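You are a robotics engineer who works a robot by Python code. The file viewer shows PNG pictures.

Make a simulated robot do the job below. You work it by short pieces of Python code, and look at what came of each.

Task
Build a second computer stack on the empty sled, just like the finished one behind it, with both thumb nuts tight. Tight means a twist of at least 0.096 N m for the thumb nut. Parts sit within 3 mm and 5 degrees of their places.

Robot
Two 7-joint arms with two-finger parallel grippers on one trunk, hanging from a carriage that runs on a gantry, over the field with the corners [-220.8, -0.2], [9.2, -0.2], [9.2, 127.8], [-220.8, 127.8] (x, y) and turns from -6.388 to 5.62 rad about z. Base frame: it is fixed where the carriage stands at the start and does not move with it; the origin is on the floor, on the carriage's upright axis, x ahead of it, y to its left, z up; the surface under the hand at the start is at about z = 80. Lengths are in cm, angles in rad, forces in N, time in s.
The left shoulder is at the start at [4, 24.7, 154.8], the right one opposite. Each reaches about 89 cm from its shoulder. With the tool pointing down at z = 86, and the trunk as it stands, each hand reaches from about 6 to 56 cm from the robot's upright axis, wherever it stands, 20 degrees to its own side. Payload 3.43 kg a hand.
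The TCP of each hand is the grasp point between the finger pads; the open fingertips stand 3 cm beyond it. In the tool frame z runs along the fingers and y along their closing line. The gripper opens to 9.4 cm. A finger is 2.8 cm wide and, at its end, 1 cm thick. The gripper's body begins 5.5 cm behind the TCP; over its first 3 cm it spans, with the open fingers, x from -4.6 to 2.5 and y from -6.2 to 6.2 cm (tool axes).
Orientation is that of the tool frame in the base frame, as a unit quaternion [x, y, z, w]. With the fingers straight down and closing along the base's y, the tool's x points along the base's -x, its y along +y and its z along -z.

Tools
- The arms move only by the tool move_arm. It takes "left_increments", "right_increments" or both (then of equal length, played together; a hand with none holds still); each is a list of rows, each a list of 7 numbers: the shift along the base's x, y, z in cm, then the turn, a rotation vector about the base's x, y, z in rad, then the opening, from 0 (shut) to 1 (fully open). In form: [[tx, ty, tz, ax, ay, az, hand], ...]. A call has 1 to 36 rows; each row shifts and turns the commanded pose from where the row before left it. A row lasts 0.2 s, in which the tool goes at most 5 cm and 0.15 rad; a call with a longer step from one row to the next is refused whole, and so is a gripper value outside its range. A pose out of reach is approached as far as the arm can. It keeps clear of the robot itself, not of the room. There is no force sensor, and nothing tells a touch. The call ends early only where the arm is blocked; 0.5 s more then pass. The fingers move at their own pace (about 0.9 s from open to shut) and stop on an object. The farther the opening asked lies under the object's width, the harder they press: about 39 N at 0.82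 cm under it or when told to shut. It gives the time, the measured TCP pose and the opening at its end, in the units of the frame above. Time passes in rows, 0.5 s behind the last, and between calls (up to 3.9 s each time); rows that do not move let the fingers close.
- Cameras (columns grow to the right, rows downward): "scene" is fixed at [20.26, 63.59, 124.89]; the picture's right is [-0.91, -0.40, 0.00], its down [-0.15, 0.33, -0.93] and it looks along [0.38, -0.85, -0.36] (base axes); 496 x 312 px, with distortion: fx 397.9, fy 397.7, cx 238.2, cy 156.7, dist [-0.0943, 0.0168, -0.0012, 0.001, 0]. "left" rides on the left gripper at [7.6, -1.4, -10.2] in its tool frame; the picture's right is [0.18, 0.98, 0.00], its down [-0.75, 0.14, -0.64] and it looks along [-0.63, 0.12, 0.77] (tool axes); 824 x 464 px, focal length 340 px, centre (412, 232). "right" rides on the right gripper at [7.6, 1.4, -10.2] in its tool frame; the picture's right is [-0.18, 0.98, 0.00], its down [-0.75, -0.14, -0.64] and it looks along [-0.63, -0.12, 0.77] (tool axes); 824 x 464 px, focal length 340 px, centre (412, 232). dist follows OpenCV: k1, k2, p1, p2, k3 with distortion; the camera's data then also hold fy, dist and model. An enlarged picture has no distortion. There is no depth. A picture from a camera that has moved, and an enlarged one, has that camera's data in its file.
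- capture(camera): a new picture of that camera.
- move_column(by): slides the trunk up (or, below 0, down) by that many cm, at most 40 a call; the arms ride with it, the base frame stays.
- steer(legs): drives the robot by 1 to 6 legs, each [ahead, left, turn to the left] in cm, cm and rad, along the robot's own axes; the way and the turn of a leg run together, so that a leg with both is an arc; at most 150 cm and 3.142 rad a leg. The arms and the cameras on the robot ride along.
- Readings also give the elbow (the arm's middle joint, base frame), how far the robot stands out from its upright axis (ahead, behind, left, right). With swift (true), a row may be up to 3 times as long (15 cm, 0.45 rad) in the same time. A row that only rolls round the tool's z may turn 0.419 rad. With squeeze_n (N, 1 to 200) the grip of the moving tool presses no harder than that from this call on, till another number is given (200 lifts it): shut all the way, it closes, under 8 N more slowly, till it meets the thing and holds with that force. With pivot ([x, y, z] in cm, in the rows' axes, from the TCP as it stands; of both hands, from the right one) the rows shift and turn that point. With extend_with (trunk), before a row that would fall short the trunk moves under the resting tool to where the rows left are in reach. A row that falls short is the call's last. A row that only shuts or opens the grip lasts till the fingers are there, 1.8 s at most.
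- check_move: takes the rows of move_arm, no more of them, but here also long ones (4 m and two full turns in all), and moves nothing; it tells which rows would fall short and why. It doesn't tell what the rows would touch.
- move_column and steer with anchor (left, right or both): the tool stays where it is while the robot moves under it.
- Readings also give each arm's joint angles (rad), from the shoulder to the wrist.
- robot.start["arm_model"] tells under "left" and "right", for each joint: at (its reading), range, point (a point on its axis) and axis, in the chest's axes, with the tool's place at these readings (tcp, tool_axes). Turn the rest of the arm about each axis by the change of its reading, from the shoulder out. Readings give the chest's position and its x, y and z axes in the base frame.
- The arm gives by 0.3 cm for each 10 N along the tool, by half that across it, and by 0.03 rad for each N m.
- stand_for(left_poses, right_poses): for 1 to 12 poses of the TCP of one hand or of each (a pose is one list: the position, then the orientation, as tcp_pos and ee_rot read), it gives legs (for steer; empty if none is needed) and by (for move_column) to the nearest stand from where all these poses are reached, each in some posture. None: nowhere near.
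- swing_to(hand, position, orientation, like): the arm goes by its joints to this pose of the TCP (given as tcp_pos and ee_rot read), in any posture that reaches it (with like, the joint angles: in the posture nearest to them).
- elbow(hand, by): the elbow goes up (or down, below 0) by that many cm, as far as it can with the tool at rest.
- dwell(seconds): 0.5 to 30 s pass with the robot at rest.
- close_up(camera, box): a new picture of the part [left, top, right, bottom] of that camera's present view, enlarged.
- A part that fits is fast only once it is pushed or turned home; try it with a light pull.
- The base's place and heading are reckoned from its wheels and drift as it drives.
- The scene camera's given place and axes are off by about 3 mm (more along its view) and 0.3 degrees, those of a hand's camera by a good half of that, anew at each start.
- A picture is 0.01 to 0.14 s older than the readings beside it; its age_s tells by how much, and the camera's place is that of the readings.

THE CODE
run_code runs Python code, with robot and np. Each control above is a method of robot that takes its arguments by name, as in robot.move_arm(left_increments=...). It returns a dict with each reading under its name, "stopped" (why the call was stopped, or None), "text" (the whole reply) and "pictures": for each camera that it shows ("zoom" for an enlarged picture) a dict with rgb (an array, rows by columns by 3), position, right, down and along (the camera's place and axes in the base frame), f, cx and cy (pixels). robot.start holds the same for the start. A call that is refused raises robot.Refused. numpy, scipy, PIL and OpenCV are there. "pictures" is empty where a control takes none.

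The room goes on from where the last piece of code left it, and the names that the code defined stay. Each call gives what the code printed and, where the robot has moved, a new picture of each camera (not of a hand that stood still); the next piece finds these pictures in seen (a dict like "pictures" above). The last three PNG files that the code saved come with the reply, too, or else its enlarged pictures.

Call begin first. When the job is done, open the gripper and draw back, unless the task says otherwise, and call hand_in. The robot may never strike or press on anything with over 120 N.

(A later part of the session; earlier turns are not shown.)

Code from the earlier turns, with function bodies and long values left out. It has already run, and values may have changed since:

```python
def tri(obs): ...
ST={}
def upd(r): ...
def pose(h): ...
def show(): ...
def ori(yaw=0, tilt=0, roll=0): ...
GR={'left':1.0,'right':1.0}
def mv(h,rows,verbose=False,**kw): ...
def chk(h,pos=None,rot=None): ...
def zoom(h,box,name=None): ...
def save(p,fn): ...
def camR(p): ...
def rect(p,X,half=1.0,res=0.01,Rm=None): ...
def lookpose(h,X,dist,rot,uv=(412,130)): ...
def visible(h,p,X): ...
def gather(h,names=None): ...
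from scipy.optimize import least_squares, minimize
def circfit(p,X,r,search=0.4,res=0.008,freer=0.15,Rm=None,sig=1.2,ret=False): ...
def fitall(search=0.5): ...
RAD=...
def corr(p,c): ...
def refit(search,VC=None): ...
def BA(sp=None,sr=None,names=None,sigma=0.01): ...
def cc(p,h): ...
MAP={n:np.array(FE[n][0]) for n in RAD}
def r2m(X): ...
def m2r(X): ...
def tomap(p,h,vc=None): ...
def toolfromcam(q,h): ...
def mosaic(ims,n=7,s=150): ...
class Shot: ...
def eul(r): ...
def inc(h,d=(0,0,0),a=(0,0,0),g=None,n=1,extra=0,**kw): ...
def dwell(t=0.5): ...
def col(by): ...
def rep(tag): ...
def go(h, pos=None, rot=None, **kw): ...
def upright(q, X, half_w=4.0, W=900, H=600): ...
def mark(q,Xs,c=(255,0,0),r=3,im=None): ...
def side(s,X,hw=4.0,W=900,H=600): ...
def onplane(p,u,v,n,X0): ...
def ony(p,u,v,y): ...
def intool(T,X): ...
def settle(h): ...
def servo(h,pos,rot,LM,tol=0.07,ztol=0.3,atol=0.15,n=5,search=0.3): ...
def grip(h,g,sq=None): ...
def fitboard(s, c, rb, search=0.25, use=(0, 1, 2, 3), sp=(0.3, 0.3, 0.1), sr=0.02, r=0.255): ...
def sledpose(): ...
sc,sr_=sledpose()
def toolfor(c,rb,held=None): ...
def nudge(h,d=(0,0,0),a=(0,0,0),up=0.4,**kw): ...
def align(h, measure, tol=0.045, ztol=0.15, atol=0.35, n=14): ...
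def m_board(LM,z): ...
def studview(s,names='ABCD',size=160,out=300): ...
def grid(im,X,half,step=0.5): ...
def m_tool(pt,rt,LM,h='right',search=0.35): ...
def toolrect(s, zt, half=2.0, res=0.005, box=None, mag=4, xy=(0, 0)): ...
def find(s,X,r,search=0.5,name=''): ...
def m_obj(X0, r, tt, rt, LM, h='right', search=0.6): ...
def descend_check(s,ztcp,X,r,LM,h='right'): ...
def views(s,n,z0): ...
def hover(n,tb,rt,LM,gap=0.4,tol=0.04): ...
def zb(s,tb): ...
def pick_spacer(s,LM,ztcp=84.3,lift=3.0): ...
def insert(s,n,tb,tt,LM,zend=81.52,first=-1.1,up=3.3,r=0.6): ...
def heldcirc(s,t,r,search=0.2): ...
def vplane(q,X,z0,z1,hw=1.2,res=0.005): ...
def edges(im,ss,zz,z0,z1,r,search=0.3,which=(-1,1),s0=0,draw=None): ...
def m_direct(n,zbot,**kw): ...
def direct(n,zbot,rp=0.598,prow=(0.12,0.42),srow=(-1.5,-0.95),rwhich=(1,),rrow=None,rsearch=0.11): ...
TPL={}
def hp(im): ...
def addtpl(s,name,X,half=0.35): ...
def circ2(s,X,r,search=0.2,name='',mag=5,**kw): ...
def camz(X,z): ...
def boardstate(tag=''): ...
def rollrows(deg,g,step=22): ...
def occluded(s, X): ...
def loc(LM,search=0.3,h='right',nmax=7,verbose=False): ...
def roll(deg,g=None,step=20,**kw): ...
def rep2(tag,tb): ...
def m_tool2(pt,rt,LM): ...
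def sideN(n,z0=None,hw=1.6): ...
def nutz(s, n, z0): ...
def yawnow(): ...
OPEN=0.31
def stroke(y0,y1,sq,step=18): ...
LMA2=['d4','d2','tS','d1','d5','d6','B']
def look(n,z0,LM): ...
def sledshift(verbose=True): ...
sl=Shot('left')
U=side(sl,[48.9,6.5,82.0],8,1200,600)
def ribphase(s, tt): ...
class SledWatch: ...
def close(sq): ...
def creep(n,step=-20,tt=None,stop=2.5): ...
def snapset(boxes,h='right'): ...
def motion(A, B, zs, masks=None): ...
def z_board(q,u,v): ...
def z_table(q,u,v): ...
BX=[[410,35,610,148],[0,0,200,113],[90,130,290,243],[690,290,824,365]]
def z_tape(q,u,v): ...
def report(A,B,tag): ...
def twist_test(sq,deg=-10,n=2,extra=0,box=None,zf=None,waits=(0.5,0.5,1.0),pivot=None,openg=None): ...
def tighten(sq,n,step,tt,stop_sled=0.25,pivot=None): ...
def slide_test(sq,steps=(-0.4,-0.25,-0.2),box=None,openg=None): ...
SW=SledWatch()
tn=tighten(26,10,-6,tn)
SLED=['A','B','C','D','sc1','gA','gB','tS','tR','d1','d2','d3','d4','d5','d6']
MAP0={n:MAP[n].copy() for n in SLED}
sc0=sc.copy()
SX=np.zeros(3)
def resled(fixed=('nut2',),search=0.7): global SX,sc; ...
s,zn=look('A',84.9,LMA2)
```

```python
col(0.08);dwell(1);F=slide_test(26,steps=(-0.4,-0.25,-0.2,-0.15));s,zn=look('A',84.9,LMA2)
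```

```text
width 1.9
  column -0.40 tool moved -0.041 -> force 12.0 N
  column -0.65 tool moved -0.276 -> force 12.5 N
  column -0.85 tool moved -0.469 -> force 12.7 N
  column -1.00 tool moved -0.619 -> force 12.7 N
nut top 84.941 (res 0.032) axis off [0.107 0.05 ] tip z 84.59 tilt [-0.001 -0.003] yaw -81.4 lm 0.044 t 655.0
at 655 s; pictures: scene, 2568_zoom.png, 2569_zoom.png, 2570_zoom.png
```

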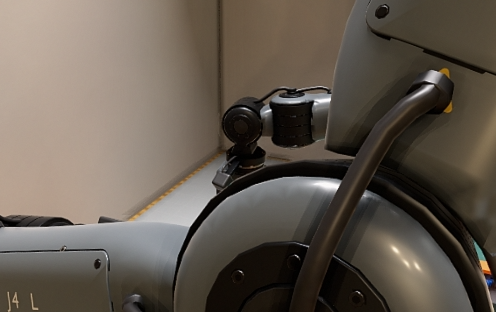

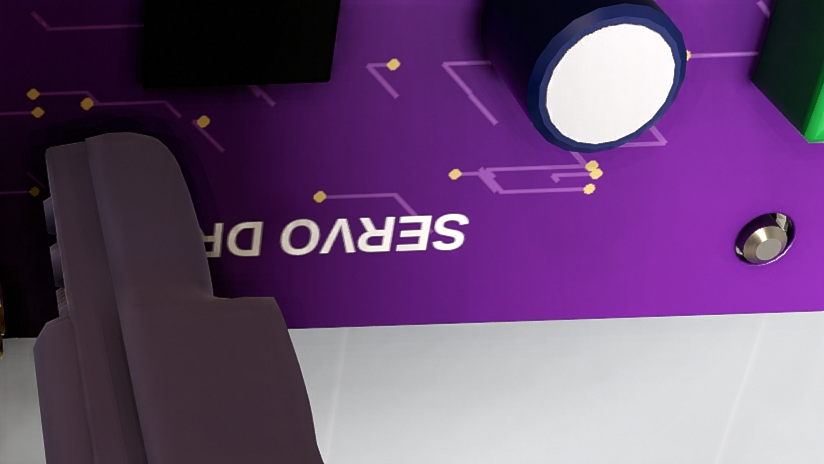

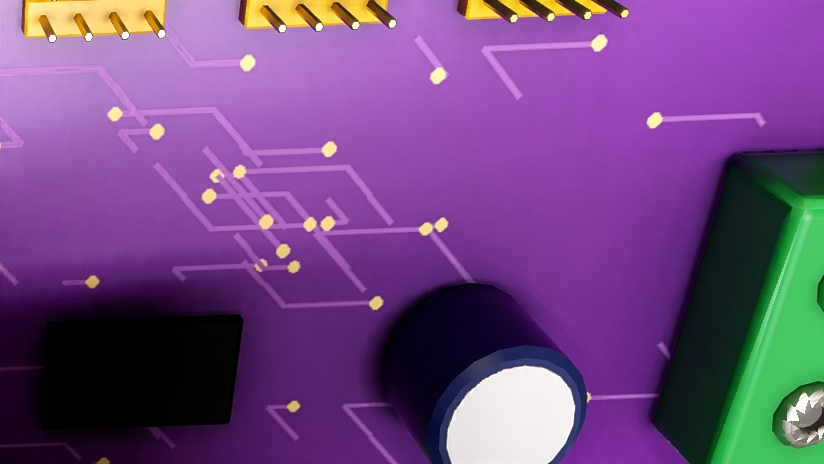

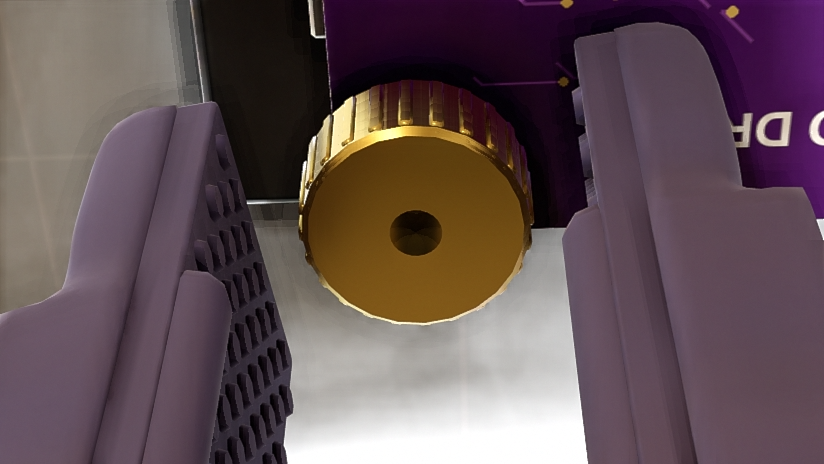

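```python
col(-0.25);roll(-20-yawnow())
SW=SledWatch();tn=np.array([0,-0.02,2.4])
tn=tighten(40,10,-6,tn);grip('right',OPEN)
s=resled();s,zn=look('A',84.9,LMA2)
```

```text
width 1.86
yaw -26.0 slip +0.4 nut turned +5.7 total 5.7 in tool [-0.05  -0.032] sled dx [-0.019 -0.019]
yaw -31.8 slip +5.5 nut turned +0.2 total 5.9 in tool [-0.057 -0.029] sled dx [-0.058 -0.058]
yaw -37.9 slip +6.4 nut turned -0.3 total 5.7 in tool [-0.072 -0.03 ] sled dx [-0.019 -0.019]
yaw -43.9 slip +6.4 nut turned -0.4 total 5.2 in tool [-0.103 -0.027] sled dx [-0.058 -0.058]
yaw -50.0 slip +6.2 nut turned -0.2 total 5.0 in tool [-0.138 -0.029] sled dx [ 0.    -0.019]
yaw -55.8 slip +4.0 nut turned +1.8 total 6.9 in tool [-0.108 -0.033] sled dx [0.175 0.097]
yaw -62.0 slip +4.7 nut turned +1.5 total 8.4 in tool [-0.046 -0.03 ] sled dx [0.33  0.175]
sled moves
width 2.88
sled shift [-0.157 -0.419] turn deg -4.64 n 3 res 0.02 {'nut2': 0.001}
nut top 84.979 (res 0.035) axis off [ 0.1   -0.098] tip z 84.36 tilt [ 0.001 -0.001] yaw -62.4 lm 0.034 t 669.3
at 669 s; pictures: scene, right, m.png
```

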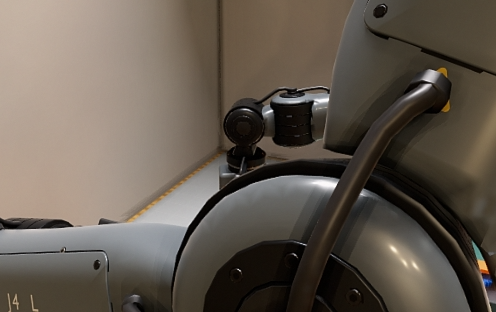

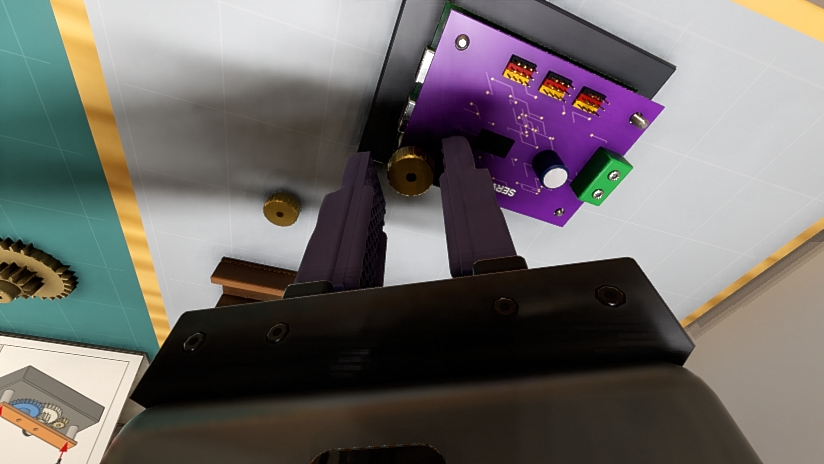

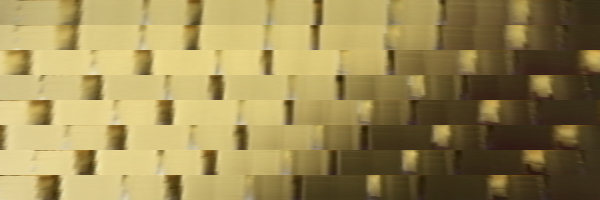

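```python
inc('right',(0,0,2.2),g=0.38);roll(-yawnow())
rt=ori(0);X=MAP['nut2'].copy();XO=-0.8
chk('right',X-rt.apply([XO,0,5.5]),rt)
go('right',[X[0]-0.8,X[1],89.5],rt);go('right',X-rt.apply([XO,0,5.5]),rt);settle('right')
ok,e,s=align('right',m_obj(X,0.224,[XO,0,5.5],rt,[],search=0.4),tol=0.08,ztol=0.3,atol=0.35);show()
s,t=descend_check(s,83.75,s.F['X'],0.224,[]);save(mosaic(s.vis),'m.png')
```

```text
every row is in reach
   obj [38.584 -3.208 81.22 ] r 0.231 score 0.77 
 align 0 [ 0.137  0.085 -0.129] [ 0.083 -0.33   0.34 ]
   obj [38.584 -3.215 81.22 ] r 0.23 score 0.78 
 align 1 [ 0.136  0.079 -0.109] [ 0.082 -0.324  0.345]
   obj [38.636 -3.209 81.22 ] r 0.23 score 0.8 
 align 2 [ 0.136 -0.039  0.08 ] [-0.185  0.184 -0.075]
   obj [38.468 -3.161 81.22 ] r 0.229 score 0.78 
 align 3 [0.035 0.002 0.244] [-0.173 -0.     0.087]
left [48.9  28.4  92.99] z [ 0.003 -0.818 -0.575] y [1.    0.003 0.002] w 9.38 elb [21.4, 51.44, 115.22] q [0.187, 0.311, -0.161, 1.21, -1.414, -0.255, -0.187]
right [37.55 -3.24 86.44] z [ 0.002  0.004 -1.   ] y [-0.002  1.     0.004] w 3.57 elb [4.47, -11.8, 114.06] q [-0.326, 0.131, -0.124, 1.768, -0.536, -1.401, 0.684]
t 678.6 chest [8.3, 16.81, 146.77] base [8.47, 16.71, -0.005]
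tcp [37.67  -3.29  83.682] [ 0.207 -0.127  0.121] obj [38.476 -3.24  81.22 ] in tool [-0.8    0.039  2.464] r 0.22811458542644808 score 1.0181333592704922
at 680 s; pictures: scene, right, left, m.png
```

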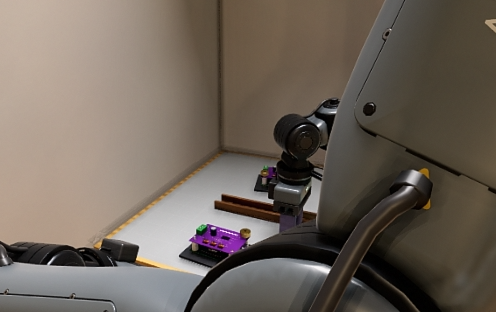

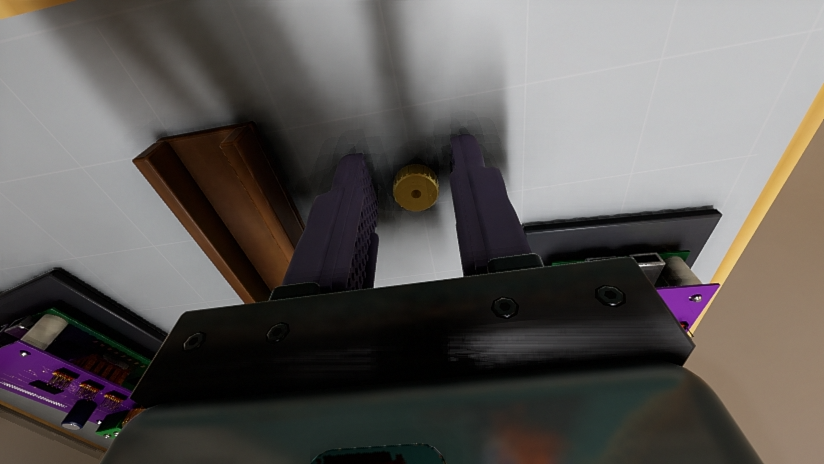

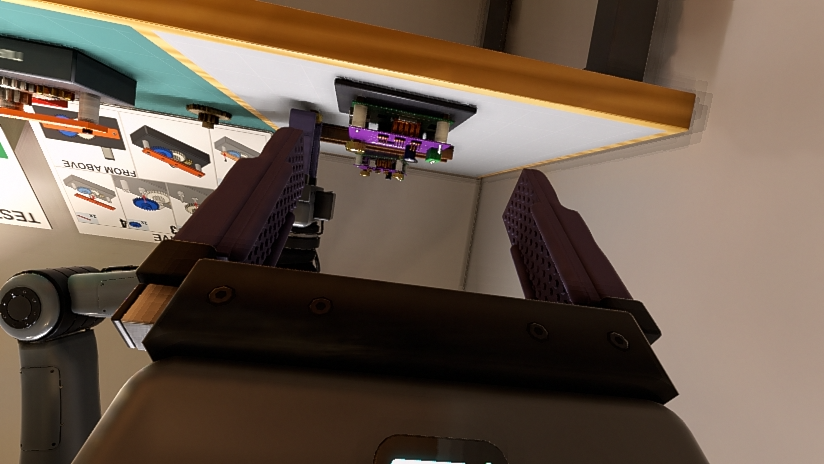

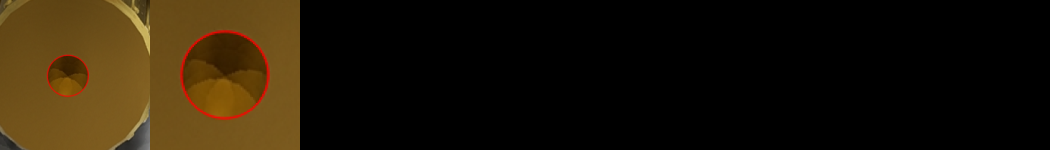

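```python
grip('right',0.28,12);grip('right',0,12);col(3.0);dwell()
s=Shot('right');tt=heldcirc(s,t,0.224);MAP.pop('nut2',None)
tb=np.array([tt[0],-0.015,tt[2]+1.3])
inc('right',(0,0,3.3),n=2)
Y0=-90+1.02+np.degrees(SX[2]);rt=ori(Y0);pt=MAP['D']+[0,0,1.8]-rt.apply(tb);print(Y0,pt)
chk('right',pt,rt);go('right',pt,rt,step=2.0,astep=0.12);settle('right');show()
s=resled(fixed=());save(mosaic(s.vis),'m.png');heldcirc(s,tt,0.224)
sl=Shot('left');U=side(sl,MAP['D']+[0,0,0.7],4,1000,700);save(U,'a.png')
```

```text
width 2.63
width 1.94
held [-0.814 -0.019  2.464] 0.22817979775912162 0.9535943248666245
-93.62207069926579 [52.943  9.279 89.962]
every row is in reach
left [48.98 28.45 93.26] z [ 0.003 -0.818 -0.575] y [1.    0.003 0.002] w 9.38 elb [21.39, 51.19, 115.65] q [0.188, 0.311, -0.162, 1.21, -1.414, -0.253, -0.185]
right [53.11  9.24 89.88] z [-0.008  0.    -1.   ] y [ 0.998 -0.066 -0.008] w 1.94 elb [20.15, -3.39, 113.92] q [0.147, -0.091, -0.428, 1.342, 0.326, -1.517, 1.744]
t 690.1 chest [8.17, 16.75, 146.84] base [8.47, 16.71, -0.005]
Traceback (most recent call last):
  File "code104", line 8, in <module>
    s=resled(fixed=());save(mosaic(s.vis),'m.png');heldcirc(s,tt,0.224)
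  File "code100", line 14, in resled
    o=least_squares(lambda x:(tf(x,A)-B).ravel(),SX,loss='cauchy',f_scale=0.03);SX=o.x
  File "code100", line 14, in <lambda>
    o=least_squares(lambda x:(tf(x,A)-B).ravel(),SX,loss='cauchy',f_scale=0.03);SX=o.x
                              ~~^^^^^
  File "code100", line 13, in tf
    def tf(x,Pn): c,s_=np.cos(x[2]),np.sin(x[2]);d=Pn-sc0[:2];return sc0[:2]+x[:2]+d@np.array([[c,s_],[-s_,c]])
                                                   ~~^~~~~~~~
ValueError: operands could not be broadcast together with shapes (0,) (2,)
at 690 s; pictures: scene, right, left, 2663_zoom.png
```

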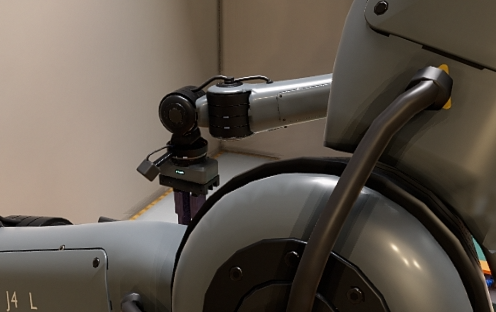

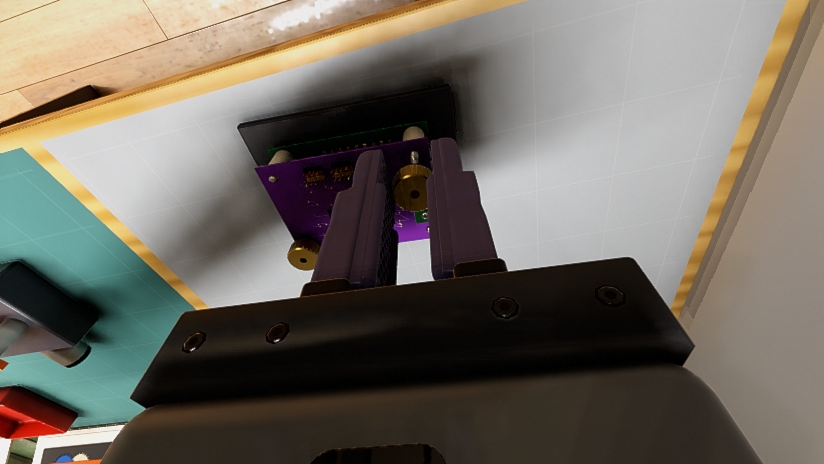

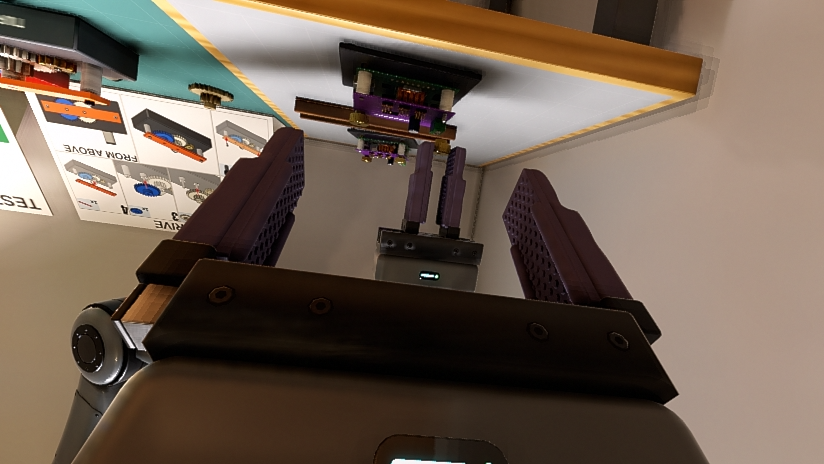

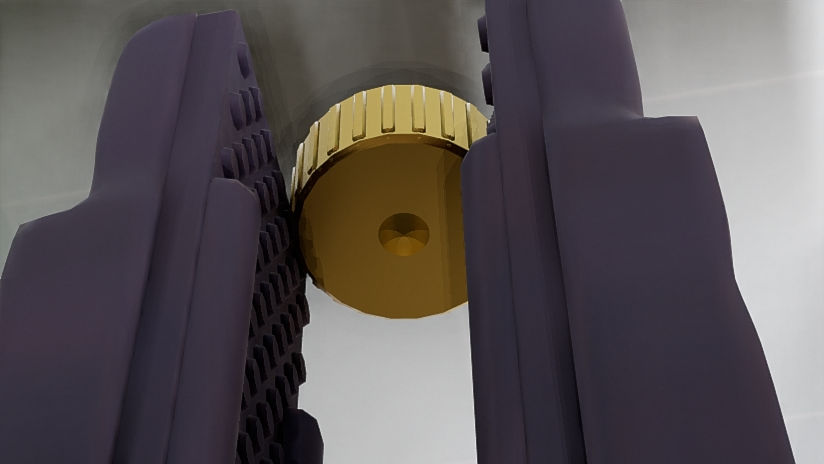

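```python
MAP['nA']=np.array([MAP['A'][0],MAP['A'][1],84.91]);RAD['nA']=0.226;MAP0['nA']=np.array([MAP0['A'][0],MAP0['A'][1],84.91]);SLED.append('nA')
s=Shot('right').locate(['D','B','nA','d4','d5','d1'],0.4,sp=0.12,sr=0.002);v=s.vis;T=s.tool();t2=heldcirc(s,tt,0.224);print(T[0]+T[1].apply(tb)-MAP['D'],T[1].apply([0,0,1]))
save(mosaic(s.vis),'m.png')
sl=Shot('left');U=side(sl,MAP['D']+[0,0,0.9],3,1000,700);save(mark(U,[MAP['D']]),'a.png');zD=s.cam(s.zoom(MAP['D']+[0,0,0.8],5,reuse=False));save(mark(zD,[MAP['D']]),'b.png')
```

```text
right vc [ 0.084 -0.137  0.087 -0.016  0.117 -0.013] {'D': 0.046, 'B': 0.068, 'nA': 0.05, 'd4': 0.029, 'd5': 0.002, 'd1': 0.005}
held [-0.813 -0.019  2.464] 0.2265170647756426 1.0974967862090839
[ 0.074 -0.031  1.61 ] [-0.008 -0.    -1.   ]
at 690 s; pictures: m.png, a.png, b.png
```

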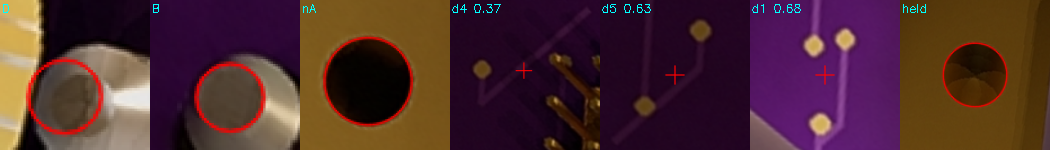

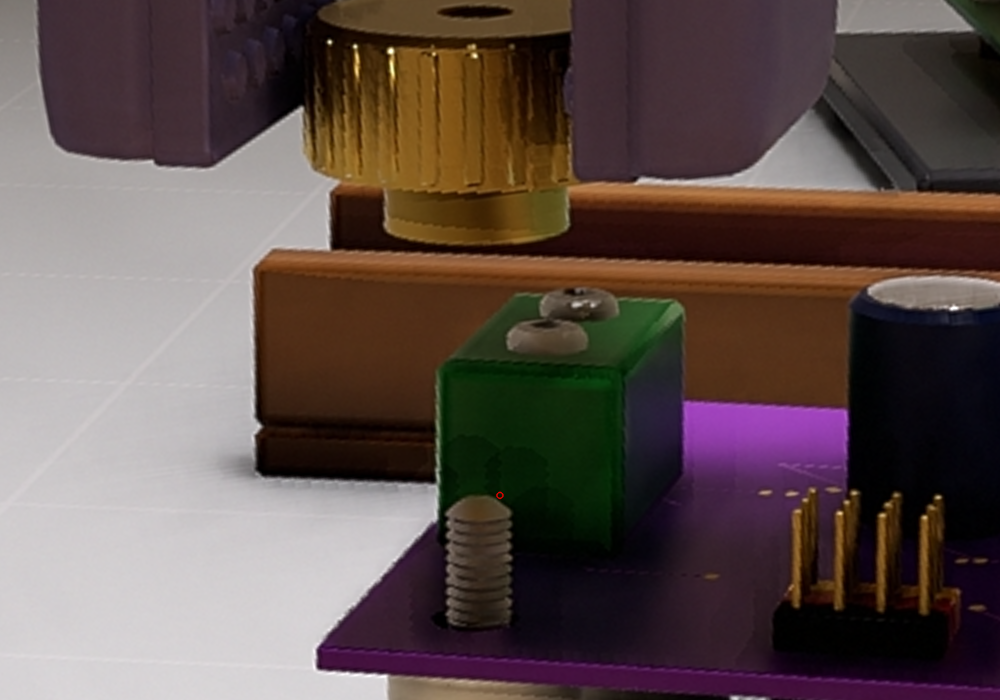

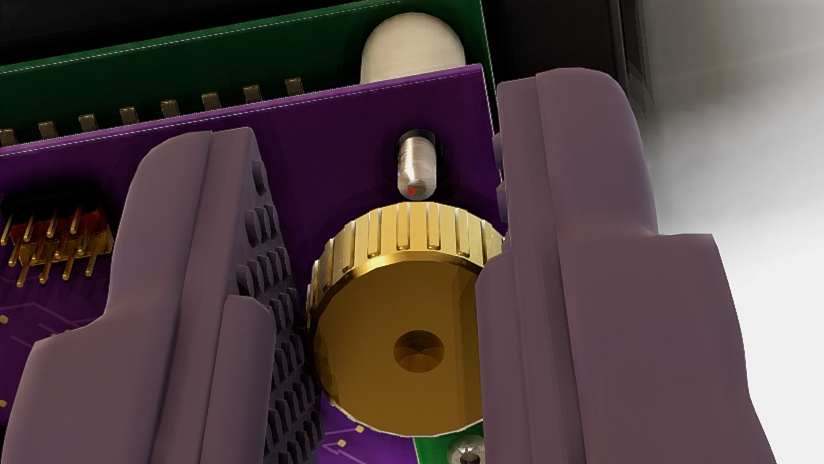

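```python
Nn,r1=tri([(zD,418.5,351),(U,475,11)]);Dd,r2=tri([(zD,415,187),(U,479,501)]);print(Nn,r1,Dd,r2,'offset',Nn-Dd, 'held pred top',T[0]+T[1].apply(t2))
s=Shot('right').locate(['D','B','nA'],0.3,sp=0.12,sr=0.002);T=s.tool();print(T[0]+T[1].apply(tb)-MAP['D']);save(mosaic(s.vis),'m.png')
```

```text
[52.994  8.494 87.366] [0.029 0.029] [52.96   8.512 84.381] [0.038 0.038] offset [ 0.034 -0.018  2.985] held pred top [52.958  8.437 87.308]
right vc [ 0.011 -0.116  0.143  0.16   0.112 -0.27 ] {'D': 0.002, 'B': 0.007, 'nA': 0.004}
[-0.011 -0.038  1.566]
at 690 s; pictures: m.png
```

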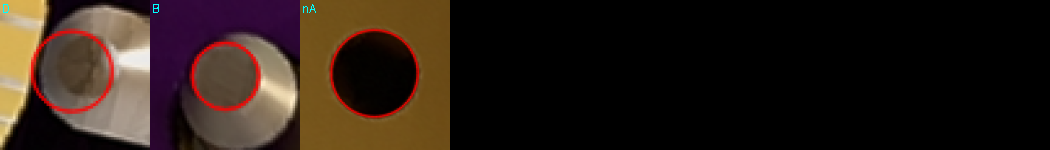

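```python
ims=[]
for dz in(-1.45,-0.4,-0.27):
    col(dz);dwell();ims.append(sideN('D',hw=2.0))
s=Shot('right');heldcirc(s,tt,0.224);save(np.hstack(ims),'a.png')
```

```text
held [-0.806 -0.022  2.464] 0.22600962718488282 1.300566325793332
at 694 s; pictures: scene, right, left
```

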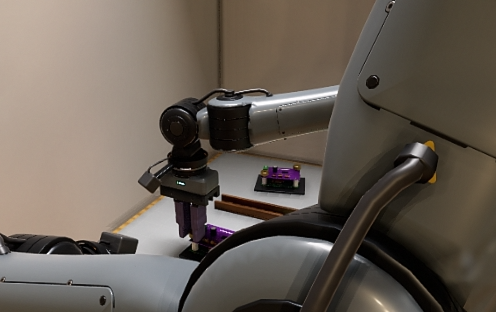

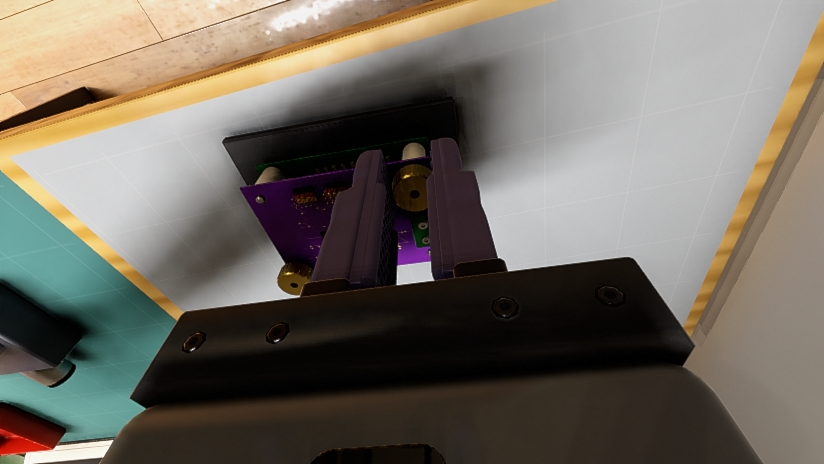

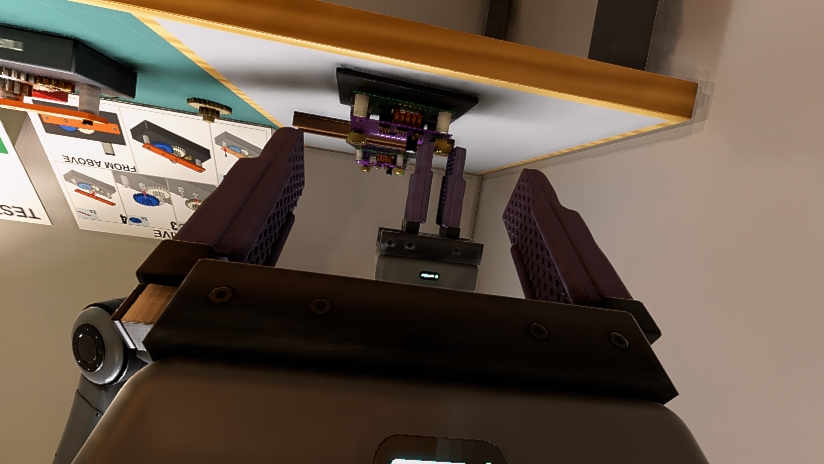

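```python
save(np.hstack([i[:,40:-40] for i in ims]),'a.png')
```

```text
at 694 s; pictures: a.png
```

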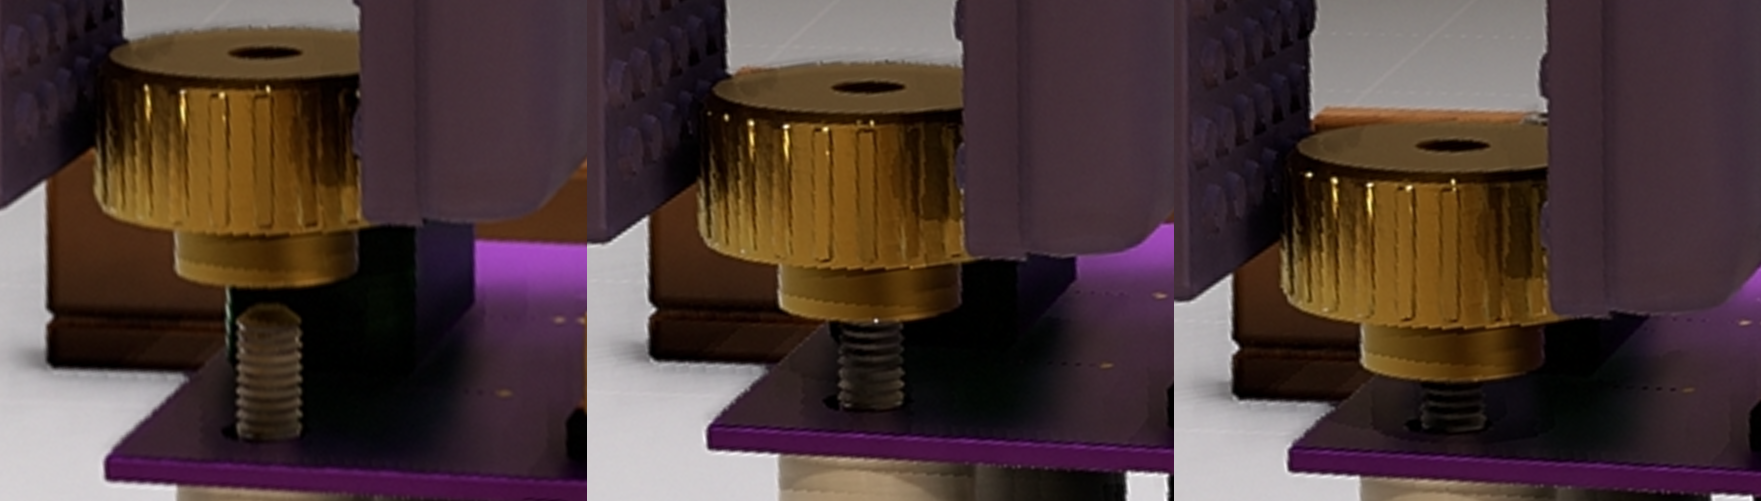

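```python
def clearance(th,w,off=0.81):
    g=np.array([[x,y] for x in np.linspace(-0.53,0.68,25) for y in np.linspace(-3.7,-1.5,45)])
    c,s_=np.cos(np.radians(th)),np.sin(np.radians(th));a=np.abs(g@[c,s_]);l=g@[-s_,c]
    da=np.maximum(np.maximum(w/2-a,a-w/2-1.0),0);dl=np.maximum(np.maximum(off-1.4-l,l-off-1.4),0);return np.hypot(da,dl).min()
for th in(-45,-40,-36,-30,0,30,36,40,45,50): print(th,round(clearance(th,1.9),2),round(clearance(th,2.65),2))
PV=np.array([-0.81,-0.02,2.7])
def pivot(): return [float(v) for v in pose('right')[1].apply(PV)]
def swing(deg,step=8.0,g=None):
    g=GR['right'] if g is None else g;n=int(np.ceil(abs(deg)/step))
    r=mv('right',[[0,0,0,0,0,float(np.radians(deg)/n),float(g)]]*n+[[0,0,0,0,0,0,float(g)]],pivot=pivot());dwell(0.5);return r
col(-0.08);dwell()
swing(-33);a=sideN('D');OPEN2=0.28
mv('right',[[0,0,0,0,0,0,OPEN2]]);dwell(0.6);swing(33+36);b=sideN('D');show()
s=Shot('right').locate(['B','nA','d4','d5','d1','d2'],0.3,sp=0.12,sr=0.002);save(mosaic(s.vis),'m.png');save(np.hstack([a,b]),'a.png')
```

```text
-45 0.0 0.0
-40 0.12 0.12
-36 0.22 0.22
-30 0.37 0.37
0 0.95 1.12
30 0.44 0.46
36 0.31 0.31
40 0.22 0.22
45 0.1 0.1
50 0.0 0.0
left [49.04 28.48 91.18] z [ 0.003 -0.818 -0.575] y [1.    0.003 0.002] w 9.38 elb [21.22, 51.08, 113.5] q [0.188, 0.312, -0.166, 1.208, -1.41, -0.251, -0.187]
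right [52.46  8.96 87.7 ] z [-0.007 -0.001 -1.   ] y [ 0.845  0.535 -0.006] w 2.62 elb [19.6, -4.78, 111.68] q [0.133, -0.061, -0.398, 1.37, 0.056, -1.524, 1.349]
t 700.9 chest [8.23, 16.75, 144.82] base [8.47, 16.71, -0.005]
right vc [ 0.163 -0.059  0.041  0.049  0.09  -0.038] {'B': 0.073, 'nA': 0.045, 'd4': 0.02, 'd5': 0.014, 'd1': 0.004, 'd2': 0.014}
at 701 s; pictures: scene, right, m.png, a.png
```

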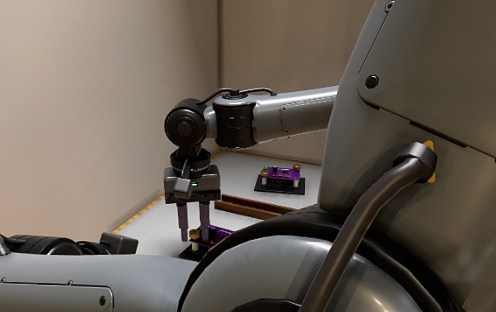

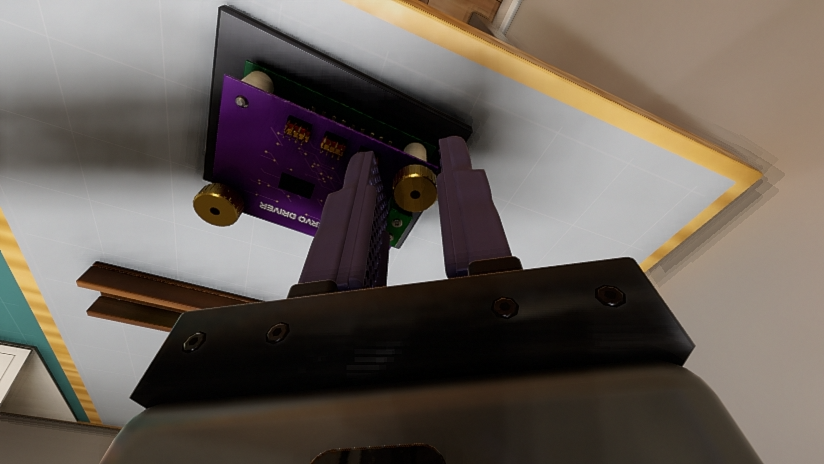

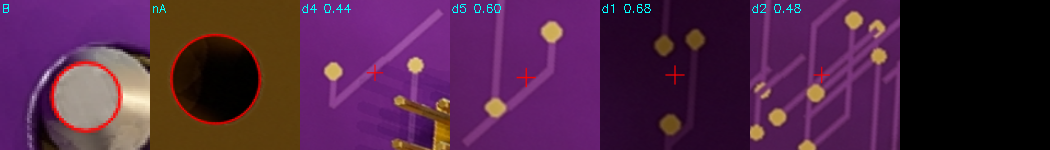

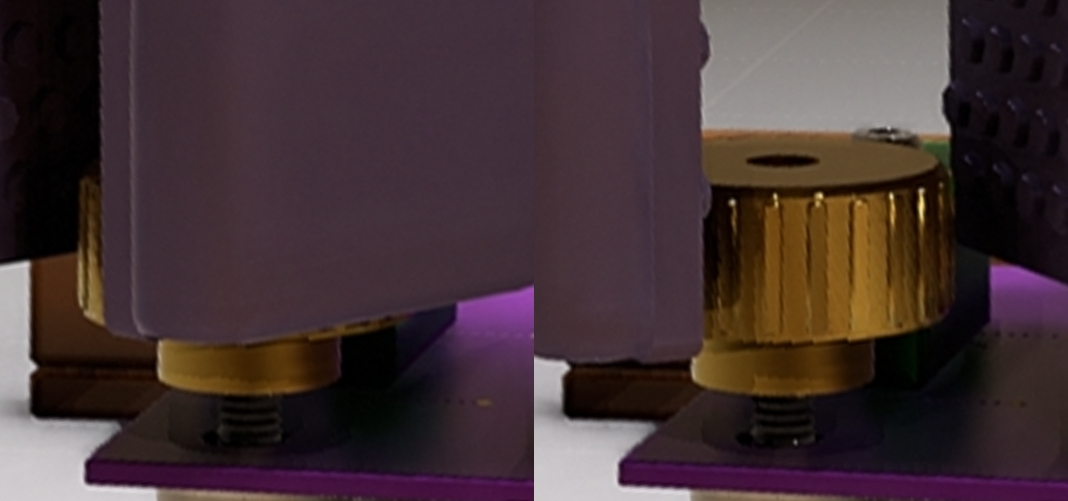

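```python
MAP['nD']=np.array([MAP['D'][0],MAP['D'][1],85.27]);RAD['nD']=0.226
s=Shot('right').locate(['B','nA','nD'],0.3,sp=0.1,sr=0.0015);sv=s.vis
for n in['d4','d5','d1','d2','tR']:
    F=s.circ(MAP[n],RAD[n],0.2,n);print(n,F['X']-MAP[n],round(F['score'],2));addtpl(s,n,F['X'],TPL[n][1])
LMD=['B','nA','d5','d1','d2','tR']
def lookD(z0):
    s=Shot('right').locate(LMD,0.35,sp=0.15,sr=0.002,verbose=False);T=s.tool();z,res=nutz(s,'D',z0);off=(T[0]+T[1].apply(PV)-MAP['D'])[:2]
    y=T[1].apply([0,1,0]);th=np.degrees(np.arctan2(-y[0],y[1]))-Y0
    print(f'nut top {z:.3f} ({res:.3f}) off',off,f'tip z {T[0][2]-3:.2f} theta {th:.1f} tilt',T[1].apply([0,0,1])[:2],'lm',round(float(np.median(list(s.err.values()))),3),'vc',s.vc[:3].round(2),'t',ST['clock'])
    return s,z,off,T[0][2]-3,th
def strokeD(sq,zn,tipz=84.67,amp=(36,-33)):
    s,zn,off,tz,th=lookD(zn)
    assert np.median(list(s.err.values()))<0.03 and np.linalg.norm(off)<0.35 and abs(th-amp[0])<4
    if np.linalg.norm(off)>0.1 or abs(tz-tipz)>0.1:
        nudge('right',[-off[0]*0.6,-off[1]*0.6,(tipz-tz)*0.6],up=0.2)
    mv('right',[[0,0,0,0,0,0,0.]],squeeze_n=sq);dwell(0.5);w=ST['right_width']
    assert 1.8<w<2.05,w
    swing(amp[1]-th)
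    mv('right',[[0,0,0,0,0,0,OPEN2]]);dwell(0.5)
    swing(amp[0]-amp[1]);return zn
zn=85.27
for i in range(6): zn=strokeD(8,zn)
s,zn,off,tz,th=lookD(zn);save(sideN('D'),'a.png');save(mosaic(sv+s.vis),'m.png')
```

```text
right vc [ 0.041 -0.118  0.193  0.084  0.147 -0.182] {'B': 0.03, 'nA': 0.005, 'nD': 0.002}
d4 [-0.07  0.    0.  ] 0.42
d5 [-0.042  0.014  0.   ] 0.62
d1 [-0.049  0.028  0.   ] 0.69
d2 [-0.077 -0.007  0.   ] 0.48
tR [-0.056  0.014  0.   ] 0.67
nut top 85.275 (0.003) off [ 0.018 -0.109] tip z 84.55 theta 36.1 tilt [-0.011  0.   ] lm 0.001 vc [ 0.03 -0.11  0.2 ] t 700.9
nut top 85.276 (0.004) off [-0.118  0.022] tip z 84.71 theta 35.9 tilt [-0.004 -0.003] lm 0.003 vc [-0.06 -0.18  0.17] t 710.5
nut top 85.257 (0.000) off [-0.082 -0.011] tip z 84.66 theta 36.0 tilt [-0.007  0.001] lm 0.001 vc [-0.11 -0.2   0.26] t 720.6
nut top 85.233 (0.009) off [-0.054  0.084] tip z 84.57 theta 35.9 tilt [-0.008  0.   ] lm 0.003 vc [-0.12 -0.09  0.17] t 729.0
nut top 85.244 (0.008) off [-0.058 -0.074] tip z 84.64 theta 36.2 tilt [-0.004 -0.003] lm 0.001 vc [-0.04 -0.07  0.05] t 739.2
nut top 85.215 (0.013) off [ 0.047 -0.059] tip z 84.60 theta 36.0 tilt [-0.006  0.003] lm 0.002 vc [ 0.03 -0.03  0.14] t 748.2
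nut top 85.188 (0.014) off [-0.021  0.111] tip z 84.66 theta 36.0 tilt [-0.003 -0.005] lm 0.001 vc [-0.08 -0.06  0.22] t 756.3
at 756 s; pictures: scene, a.png, m.png
```

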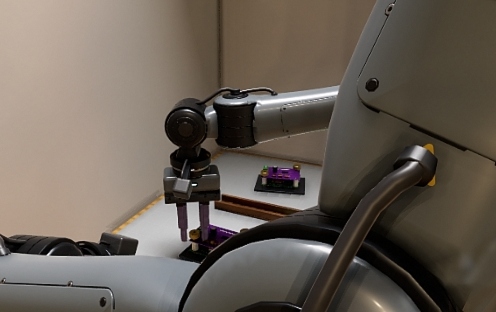

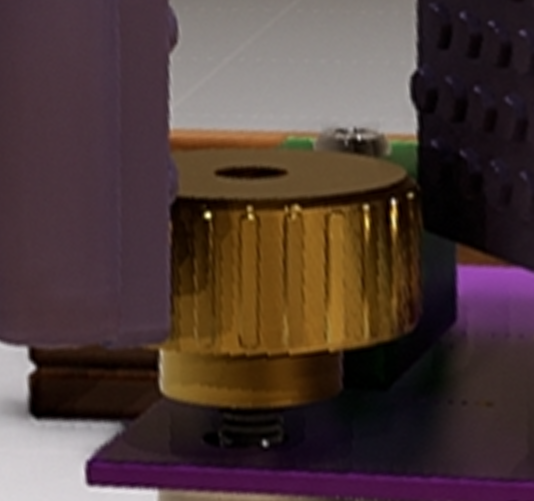

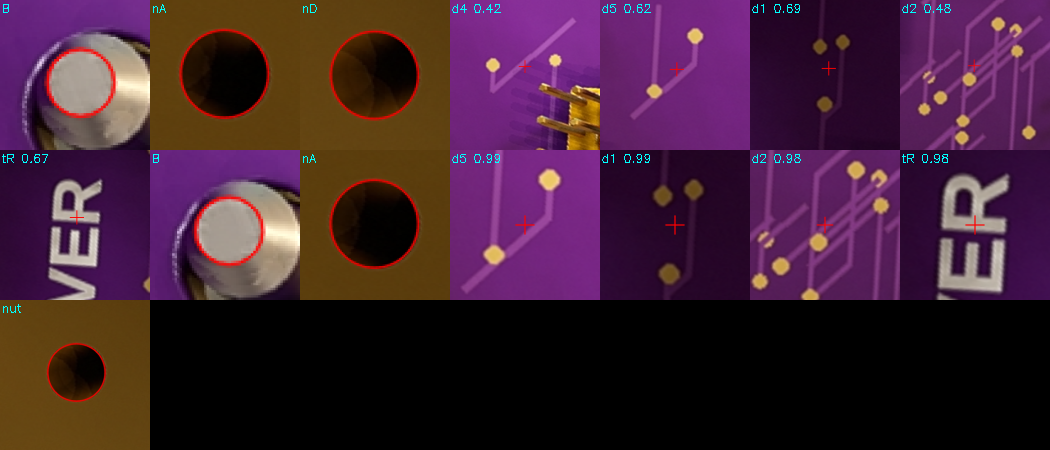

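```python
for i in range(12): zn=strokeD(8,zn)
s,zn,off,tz,th=lookD(zn);save(sideN('D'),'a.png')
```

```text
nut top 85.187 (0.013) off [-0.021  0.111] tip z 84.66 theta 36.0 tilt [-0.003 -0.005] lm 0.001 vc [-0.07 -0.06  0.22] t 756.3
nut top 85.194 (0.012) off [-0.006 -0.101] tip z 84.67 theta 36.1 tilt [-0.007 -0.001] lm 0.003 vc [-0.11 -0.13  0.04] t 766.2
nut top 85.263 (0.002) off [0.132 0.034] tip z 84.64 theta 36.1 tilt [-0.006 -0.   ] lm 0.015 vc [-0.11 -0.15  0.06] t 777.3
nut top 85.261 (0.016) off [0.012 0.019] tip z 84.75 theta 35.8 tilt [-0.01   0.002] lm 0.017 vc [ 0.01 -0.19  0.15] t 787.2
nut top 85.239 (0.016) off [-0.061  0.051] tip z 84.60 theta 36.4 tilt [-0.007 -0.001] lm 0.017 vc [-0.04 -0.11  0.08] t 795.5
nut top 85.224 (0.024) off [-0.218 -0.037] tip z 84.69 theta 36.1 tilt [-0.004  0.   ] lm 0.014 vc [ 0.06 -0.12  0.06] t 803.9
nut top 85.178 (0.015) off [ 0.056 -0.063] tip z 84.70 theta 36.1 tilt [-0.004 -0.002] lm 0.007 vc [-0.13 -0.06  0.02] t 815.3
nut top 85.160 (0.012) off [ 0.093 -0.02 ] tip z 84.69 theta 35.7 tilt [-0.006 -0.002] lm 0.004 vc [-0.07 -0.03  0.11] t 823.6
nut top 85.135 (0.006) off [ 0.03  -0.041] tip z 84.67 theta 36.1 tilt [-0.007  0.003] lm 0.005 vc [-0.17 -0.06  0.12] t 832.6
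nut top 85.133 (0.005) off [ 0.077 -0.058] tip z 84.67 theta 36.1 tilt [-0.011  0.002] lm 0.007 vc [-0.1  -0.13  0.06] t 841.1
nut top 85.106 (0.004) off [ 0.025 -0.115] tip z 84.63 theta 36.1 tilt [-0.009 -0.005] lm 0.005 vc [ 0.03 -0.27  0.06] t 849.6
nut top 85.107 (0.000) off [-0.048 -0.02 ] tip z 84.53 theta 36.1 tilt [-0.005 -0.004] lm 0.008 vc [-0.15 -0.18  0.04] t 859.7
nut top 85.113 (0.002) off [-0.037 -0.016] tip z 84.69 theta 35.9 tilt [-0.005  0.001] lm 0.01 vc [-0.15 -0.04  0.03] t 869.6
at 870 s; pictures: scene, a.png
```

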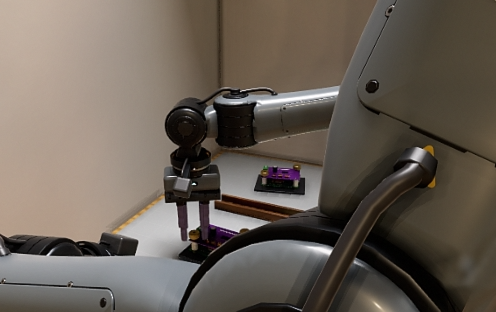

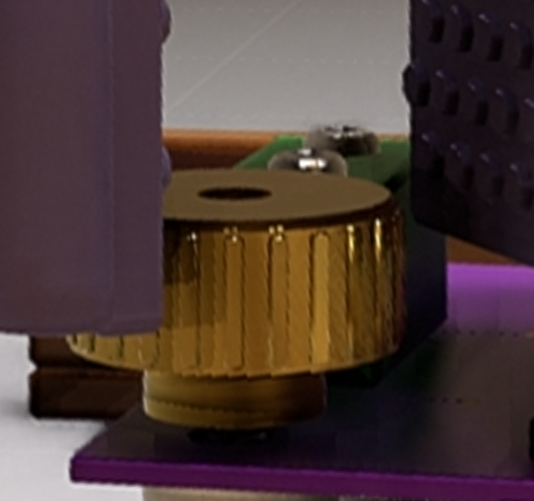

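```python
swing(-3)
def gapD():
    return sideN('D')[100:,60:-40]
ims=[]
for i in range(15):
    zn=strokeD(8,zn,tipz=84.68,amp=(33,-29))
    if i in(4,9,12,14): ims.append(gapD())
s,zn,off,tz,th=lookD(zn);save(np.hstack(ims),'a.png')
```

```text
nut top 85.108 (0.002) off [0.008 0.024] tip z 84.80 theta 33.0 tilt [-0.003  0.001] lm 0.01 vc [ 0.02 -0.19  0.06] t 870.5
nut top 85.077 (0.001) off [-0.045  0.088] tip z 84.68 theta 32.8 tilt [-0.01  -0.004] lm 0.007 vc [-0.14 -0.06  0.08] t 880.0
nut top 85.078 (0.000) off [-0.023  0.067] tip z 84.63 theta 33.0 tilt [-0.011  0.002] lm 0.008 vc [-0.   -0.13  0.03] t 888.3
nut top 85.063 (0.045) off [-0.069  0.132] tip z 84.66 theta 32.9 tilt [-0.009 -0.004] lm 0.009 vc [-0.1  -0.12  0.06] t 896.3
nut top 85.077 (0.038) off [0.087 0.012] tip z 84.69 theta 33.2 tilt [-0.003 -0.005] lm 0.012 vc [-0.08 -0.06 -0.01] t 905.7
nut top 85.072 (0.053) off [ 0.14  -0.079] tip z 84.69 theta 32.7 tilt [-0.007 -0.001] lm 0.012 vc [-0.12 -0.06  0.02] t 915.0
nut top 85.059 (0.034) off [0.089 0.092] tip z 84.69 theta 33.1 tilt [-0.005 -0.004] lm 0.014 vc [ 0.06 -0.09 -0.02] t 924.4
nut top 85.039 (0.021) off [-0.082  0.026] tip z 84.74 theta 32.8 tilt [-0.004 -0.   ] lm 0.007 vc [ 0.02 -0.14  0.01] t 934.5
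nut top 85.012 (0.011) off [-0.07  -0.064] tip z 84.66 theta 33.1 tilt [-0.008  0.001] lm 0.007 vc [-0.01 -0.21  0.05] t 942.5
nut top 84.993 (0.010) off [-0.062 -0.009] tip z 84.86 theta 32.9 tilt [-0.002 -0.002] lm 0.005 vc [ 0.05 -0.06  0.11] t 951.0
nut top 84.975 (0.012) off [ 0.038 -0.105] tip z 84.71 theta 32.9 tilt [-0.005  0.002] lm 0.006 vc [-0.12 -0.17  0.16] t 960.8
nut top 84.949 (0.014) off [-0.001  0.019] tip z 84.63 theta 33.1 tilt [-0.004 -0.001] lm 0.004 vc [-0.06 -0.23  0.05] t 970.5
nut top 84.953 (0.020) off [0.037 0.005] tip z 84.66 theta 33.0 tilt [-0.004 -0.003] lm 0.003 vc [-0.06 -0.22  0.04] t 979.8
nut top 84.946 (0.011) off [ 0.06  -0.018] tip z 84.62 theta 33.0 tilt [-0.004 -0.002] lm 0.005 vc [-0.01 -0.06  0.04] t 987.4
nut top 84.948 (0.014) off [0.041 0.038] tip z 84.62 theta 33.1 tilt [-0.007  0.003] lm 0.006 vc [-0.02 -0.19  0.16] t 995.8
nut top 84.954 (0.022) off [0.006 0.09 ] tip z 84.51 theta 32.9 tilt [-0.005 -0.002] lm 0.007 vc [ 0.01 -0.15  0.1 ] t 1004.0
at 1004 s; pictures: scene, right, a.png
```

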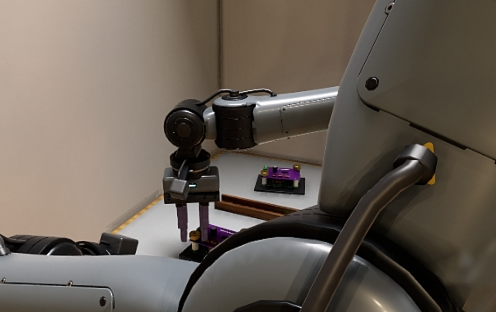

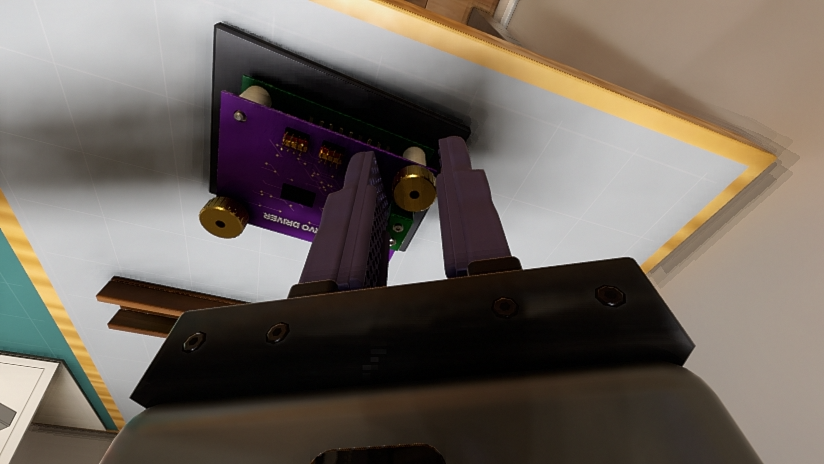

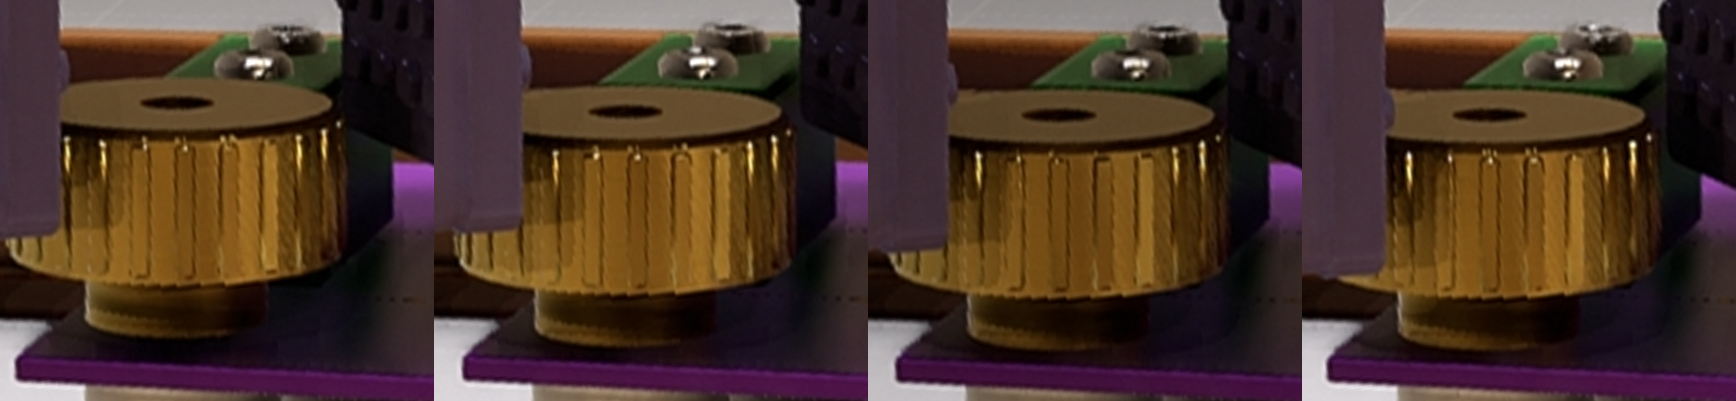

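```python
def prepD(tipz=84.62):
    for i in range(4):
        s,z,off,tz,th=lookD(84.93)
        if np.linalg.norm(off)<0.1 and abs(tz-tipz)<0.06: break
        nudge('right',[-off[0]*0.5,-off[1]*0.5,(tipz-tz)*0.5],up=0.2)
    return th,tz
th,tz=prepD();SW=SledWatch();tn=np.array([-0.81,-0.02,tz+3-84.92])
tn=tighten(26,9,-6,tn,pivot=pivot);save(sideN('D'),'a.png')
```

```text
nut top 84.955 (0.021) off [0.006 0.09 ] tip z 84.51 theta 32.9 tilt [-0.005 -0.002] lm 0.007 vc [ 0.01 -0.15  0.1 ] t 1004.0
nut top 84.960 (0.021) off [-0.06   0.048] tip z 84.61 theta 32.8 tilt [-0.006 -0.002] lm 0.007 vc [-0.03 -0.1   0.16] t 1005.3
width 1.86
yaw -66.7 slip +4.6 nut turned +0.8 total 0.8 in tool [-0.85  -0.015] sled dx [0.038 0.019]
yaw -72.9 slip +1.6 nut turned +4.6 total 5.4 in tool [-0.842 -0.016] sled dx [0.038 0.038]
yaw -78.5 slip +0.6 nut turned +5.0 total 10.4 in tool [-0.855 -0.018] sled dx [0.038 0.019]
yaw -84.6 slip +3.6 nut turned +2.5 total 12.8 in tool [-0.794 -0.012] sled dx [0.057 0.038]
yaw -90.8 slip +6.3 nut turned -0.1 total 12.7 in tool [-0.777 -0.014] sled dx [0.057 0.038]
yaw -97.0 slip +6.0 nut turned +0.2 total 12.9 in tool [-0.786 -0.011] sled dx [0. 0.]
yaw -103.1 slip +6.2 nut turned -0.1 total 12.8 in tool [-0.816 -0.015] sled dx [ 0.    -0.019]
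yaw -108.7 slip +5.5 nut turned +0.1 total 13.0 in tool [-0.839 -0.014] sled dx [ 0.    -0.019]
yaw -114.3 slip +3.0 nut turned +2.6 total 15.6 in tool [-0.853 -0.014] sled dx [ 0.    -0.019]
at 1018 s; pictures: scene, right, m.png, a.png
```

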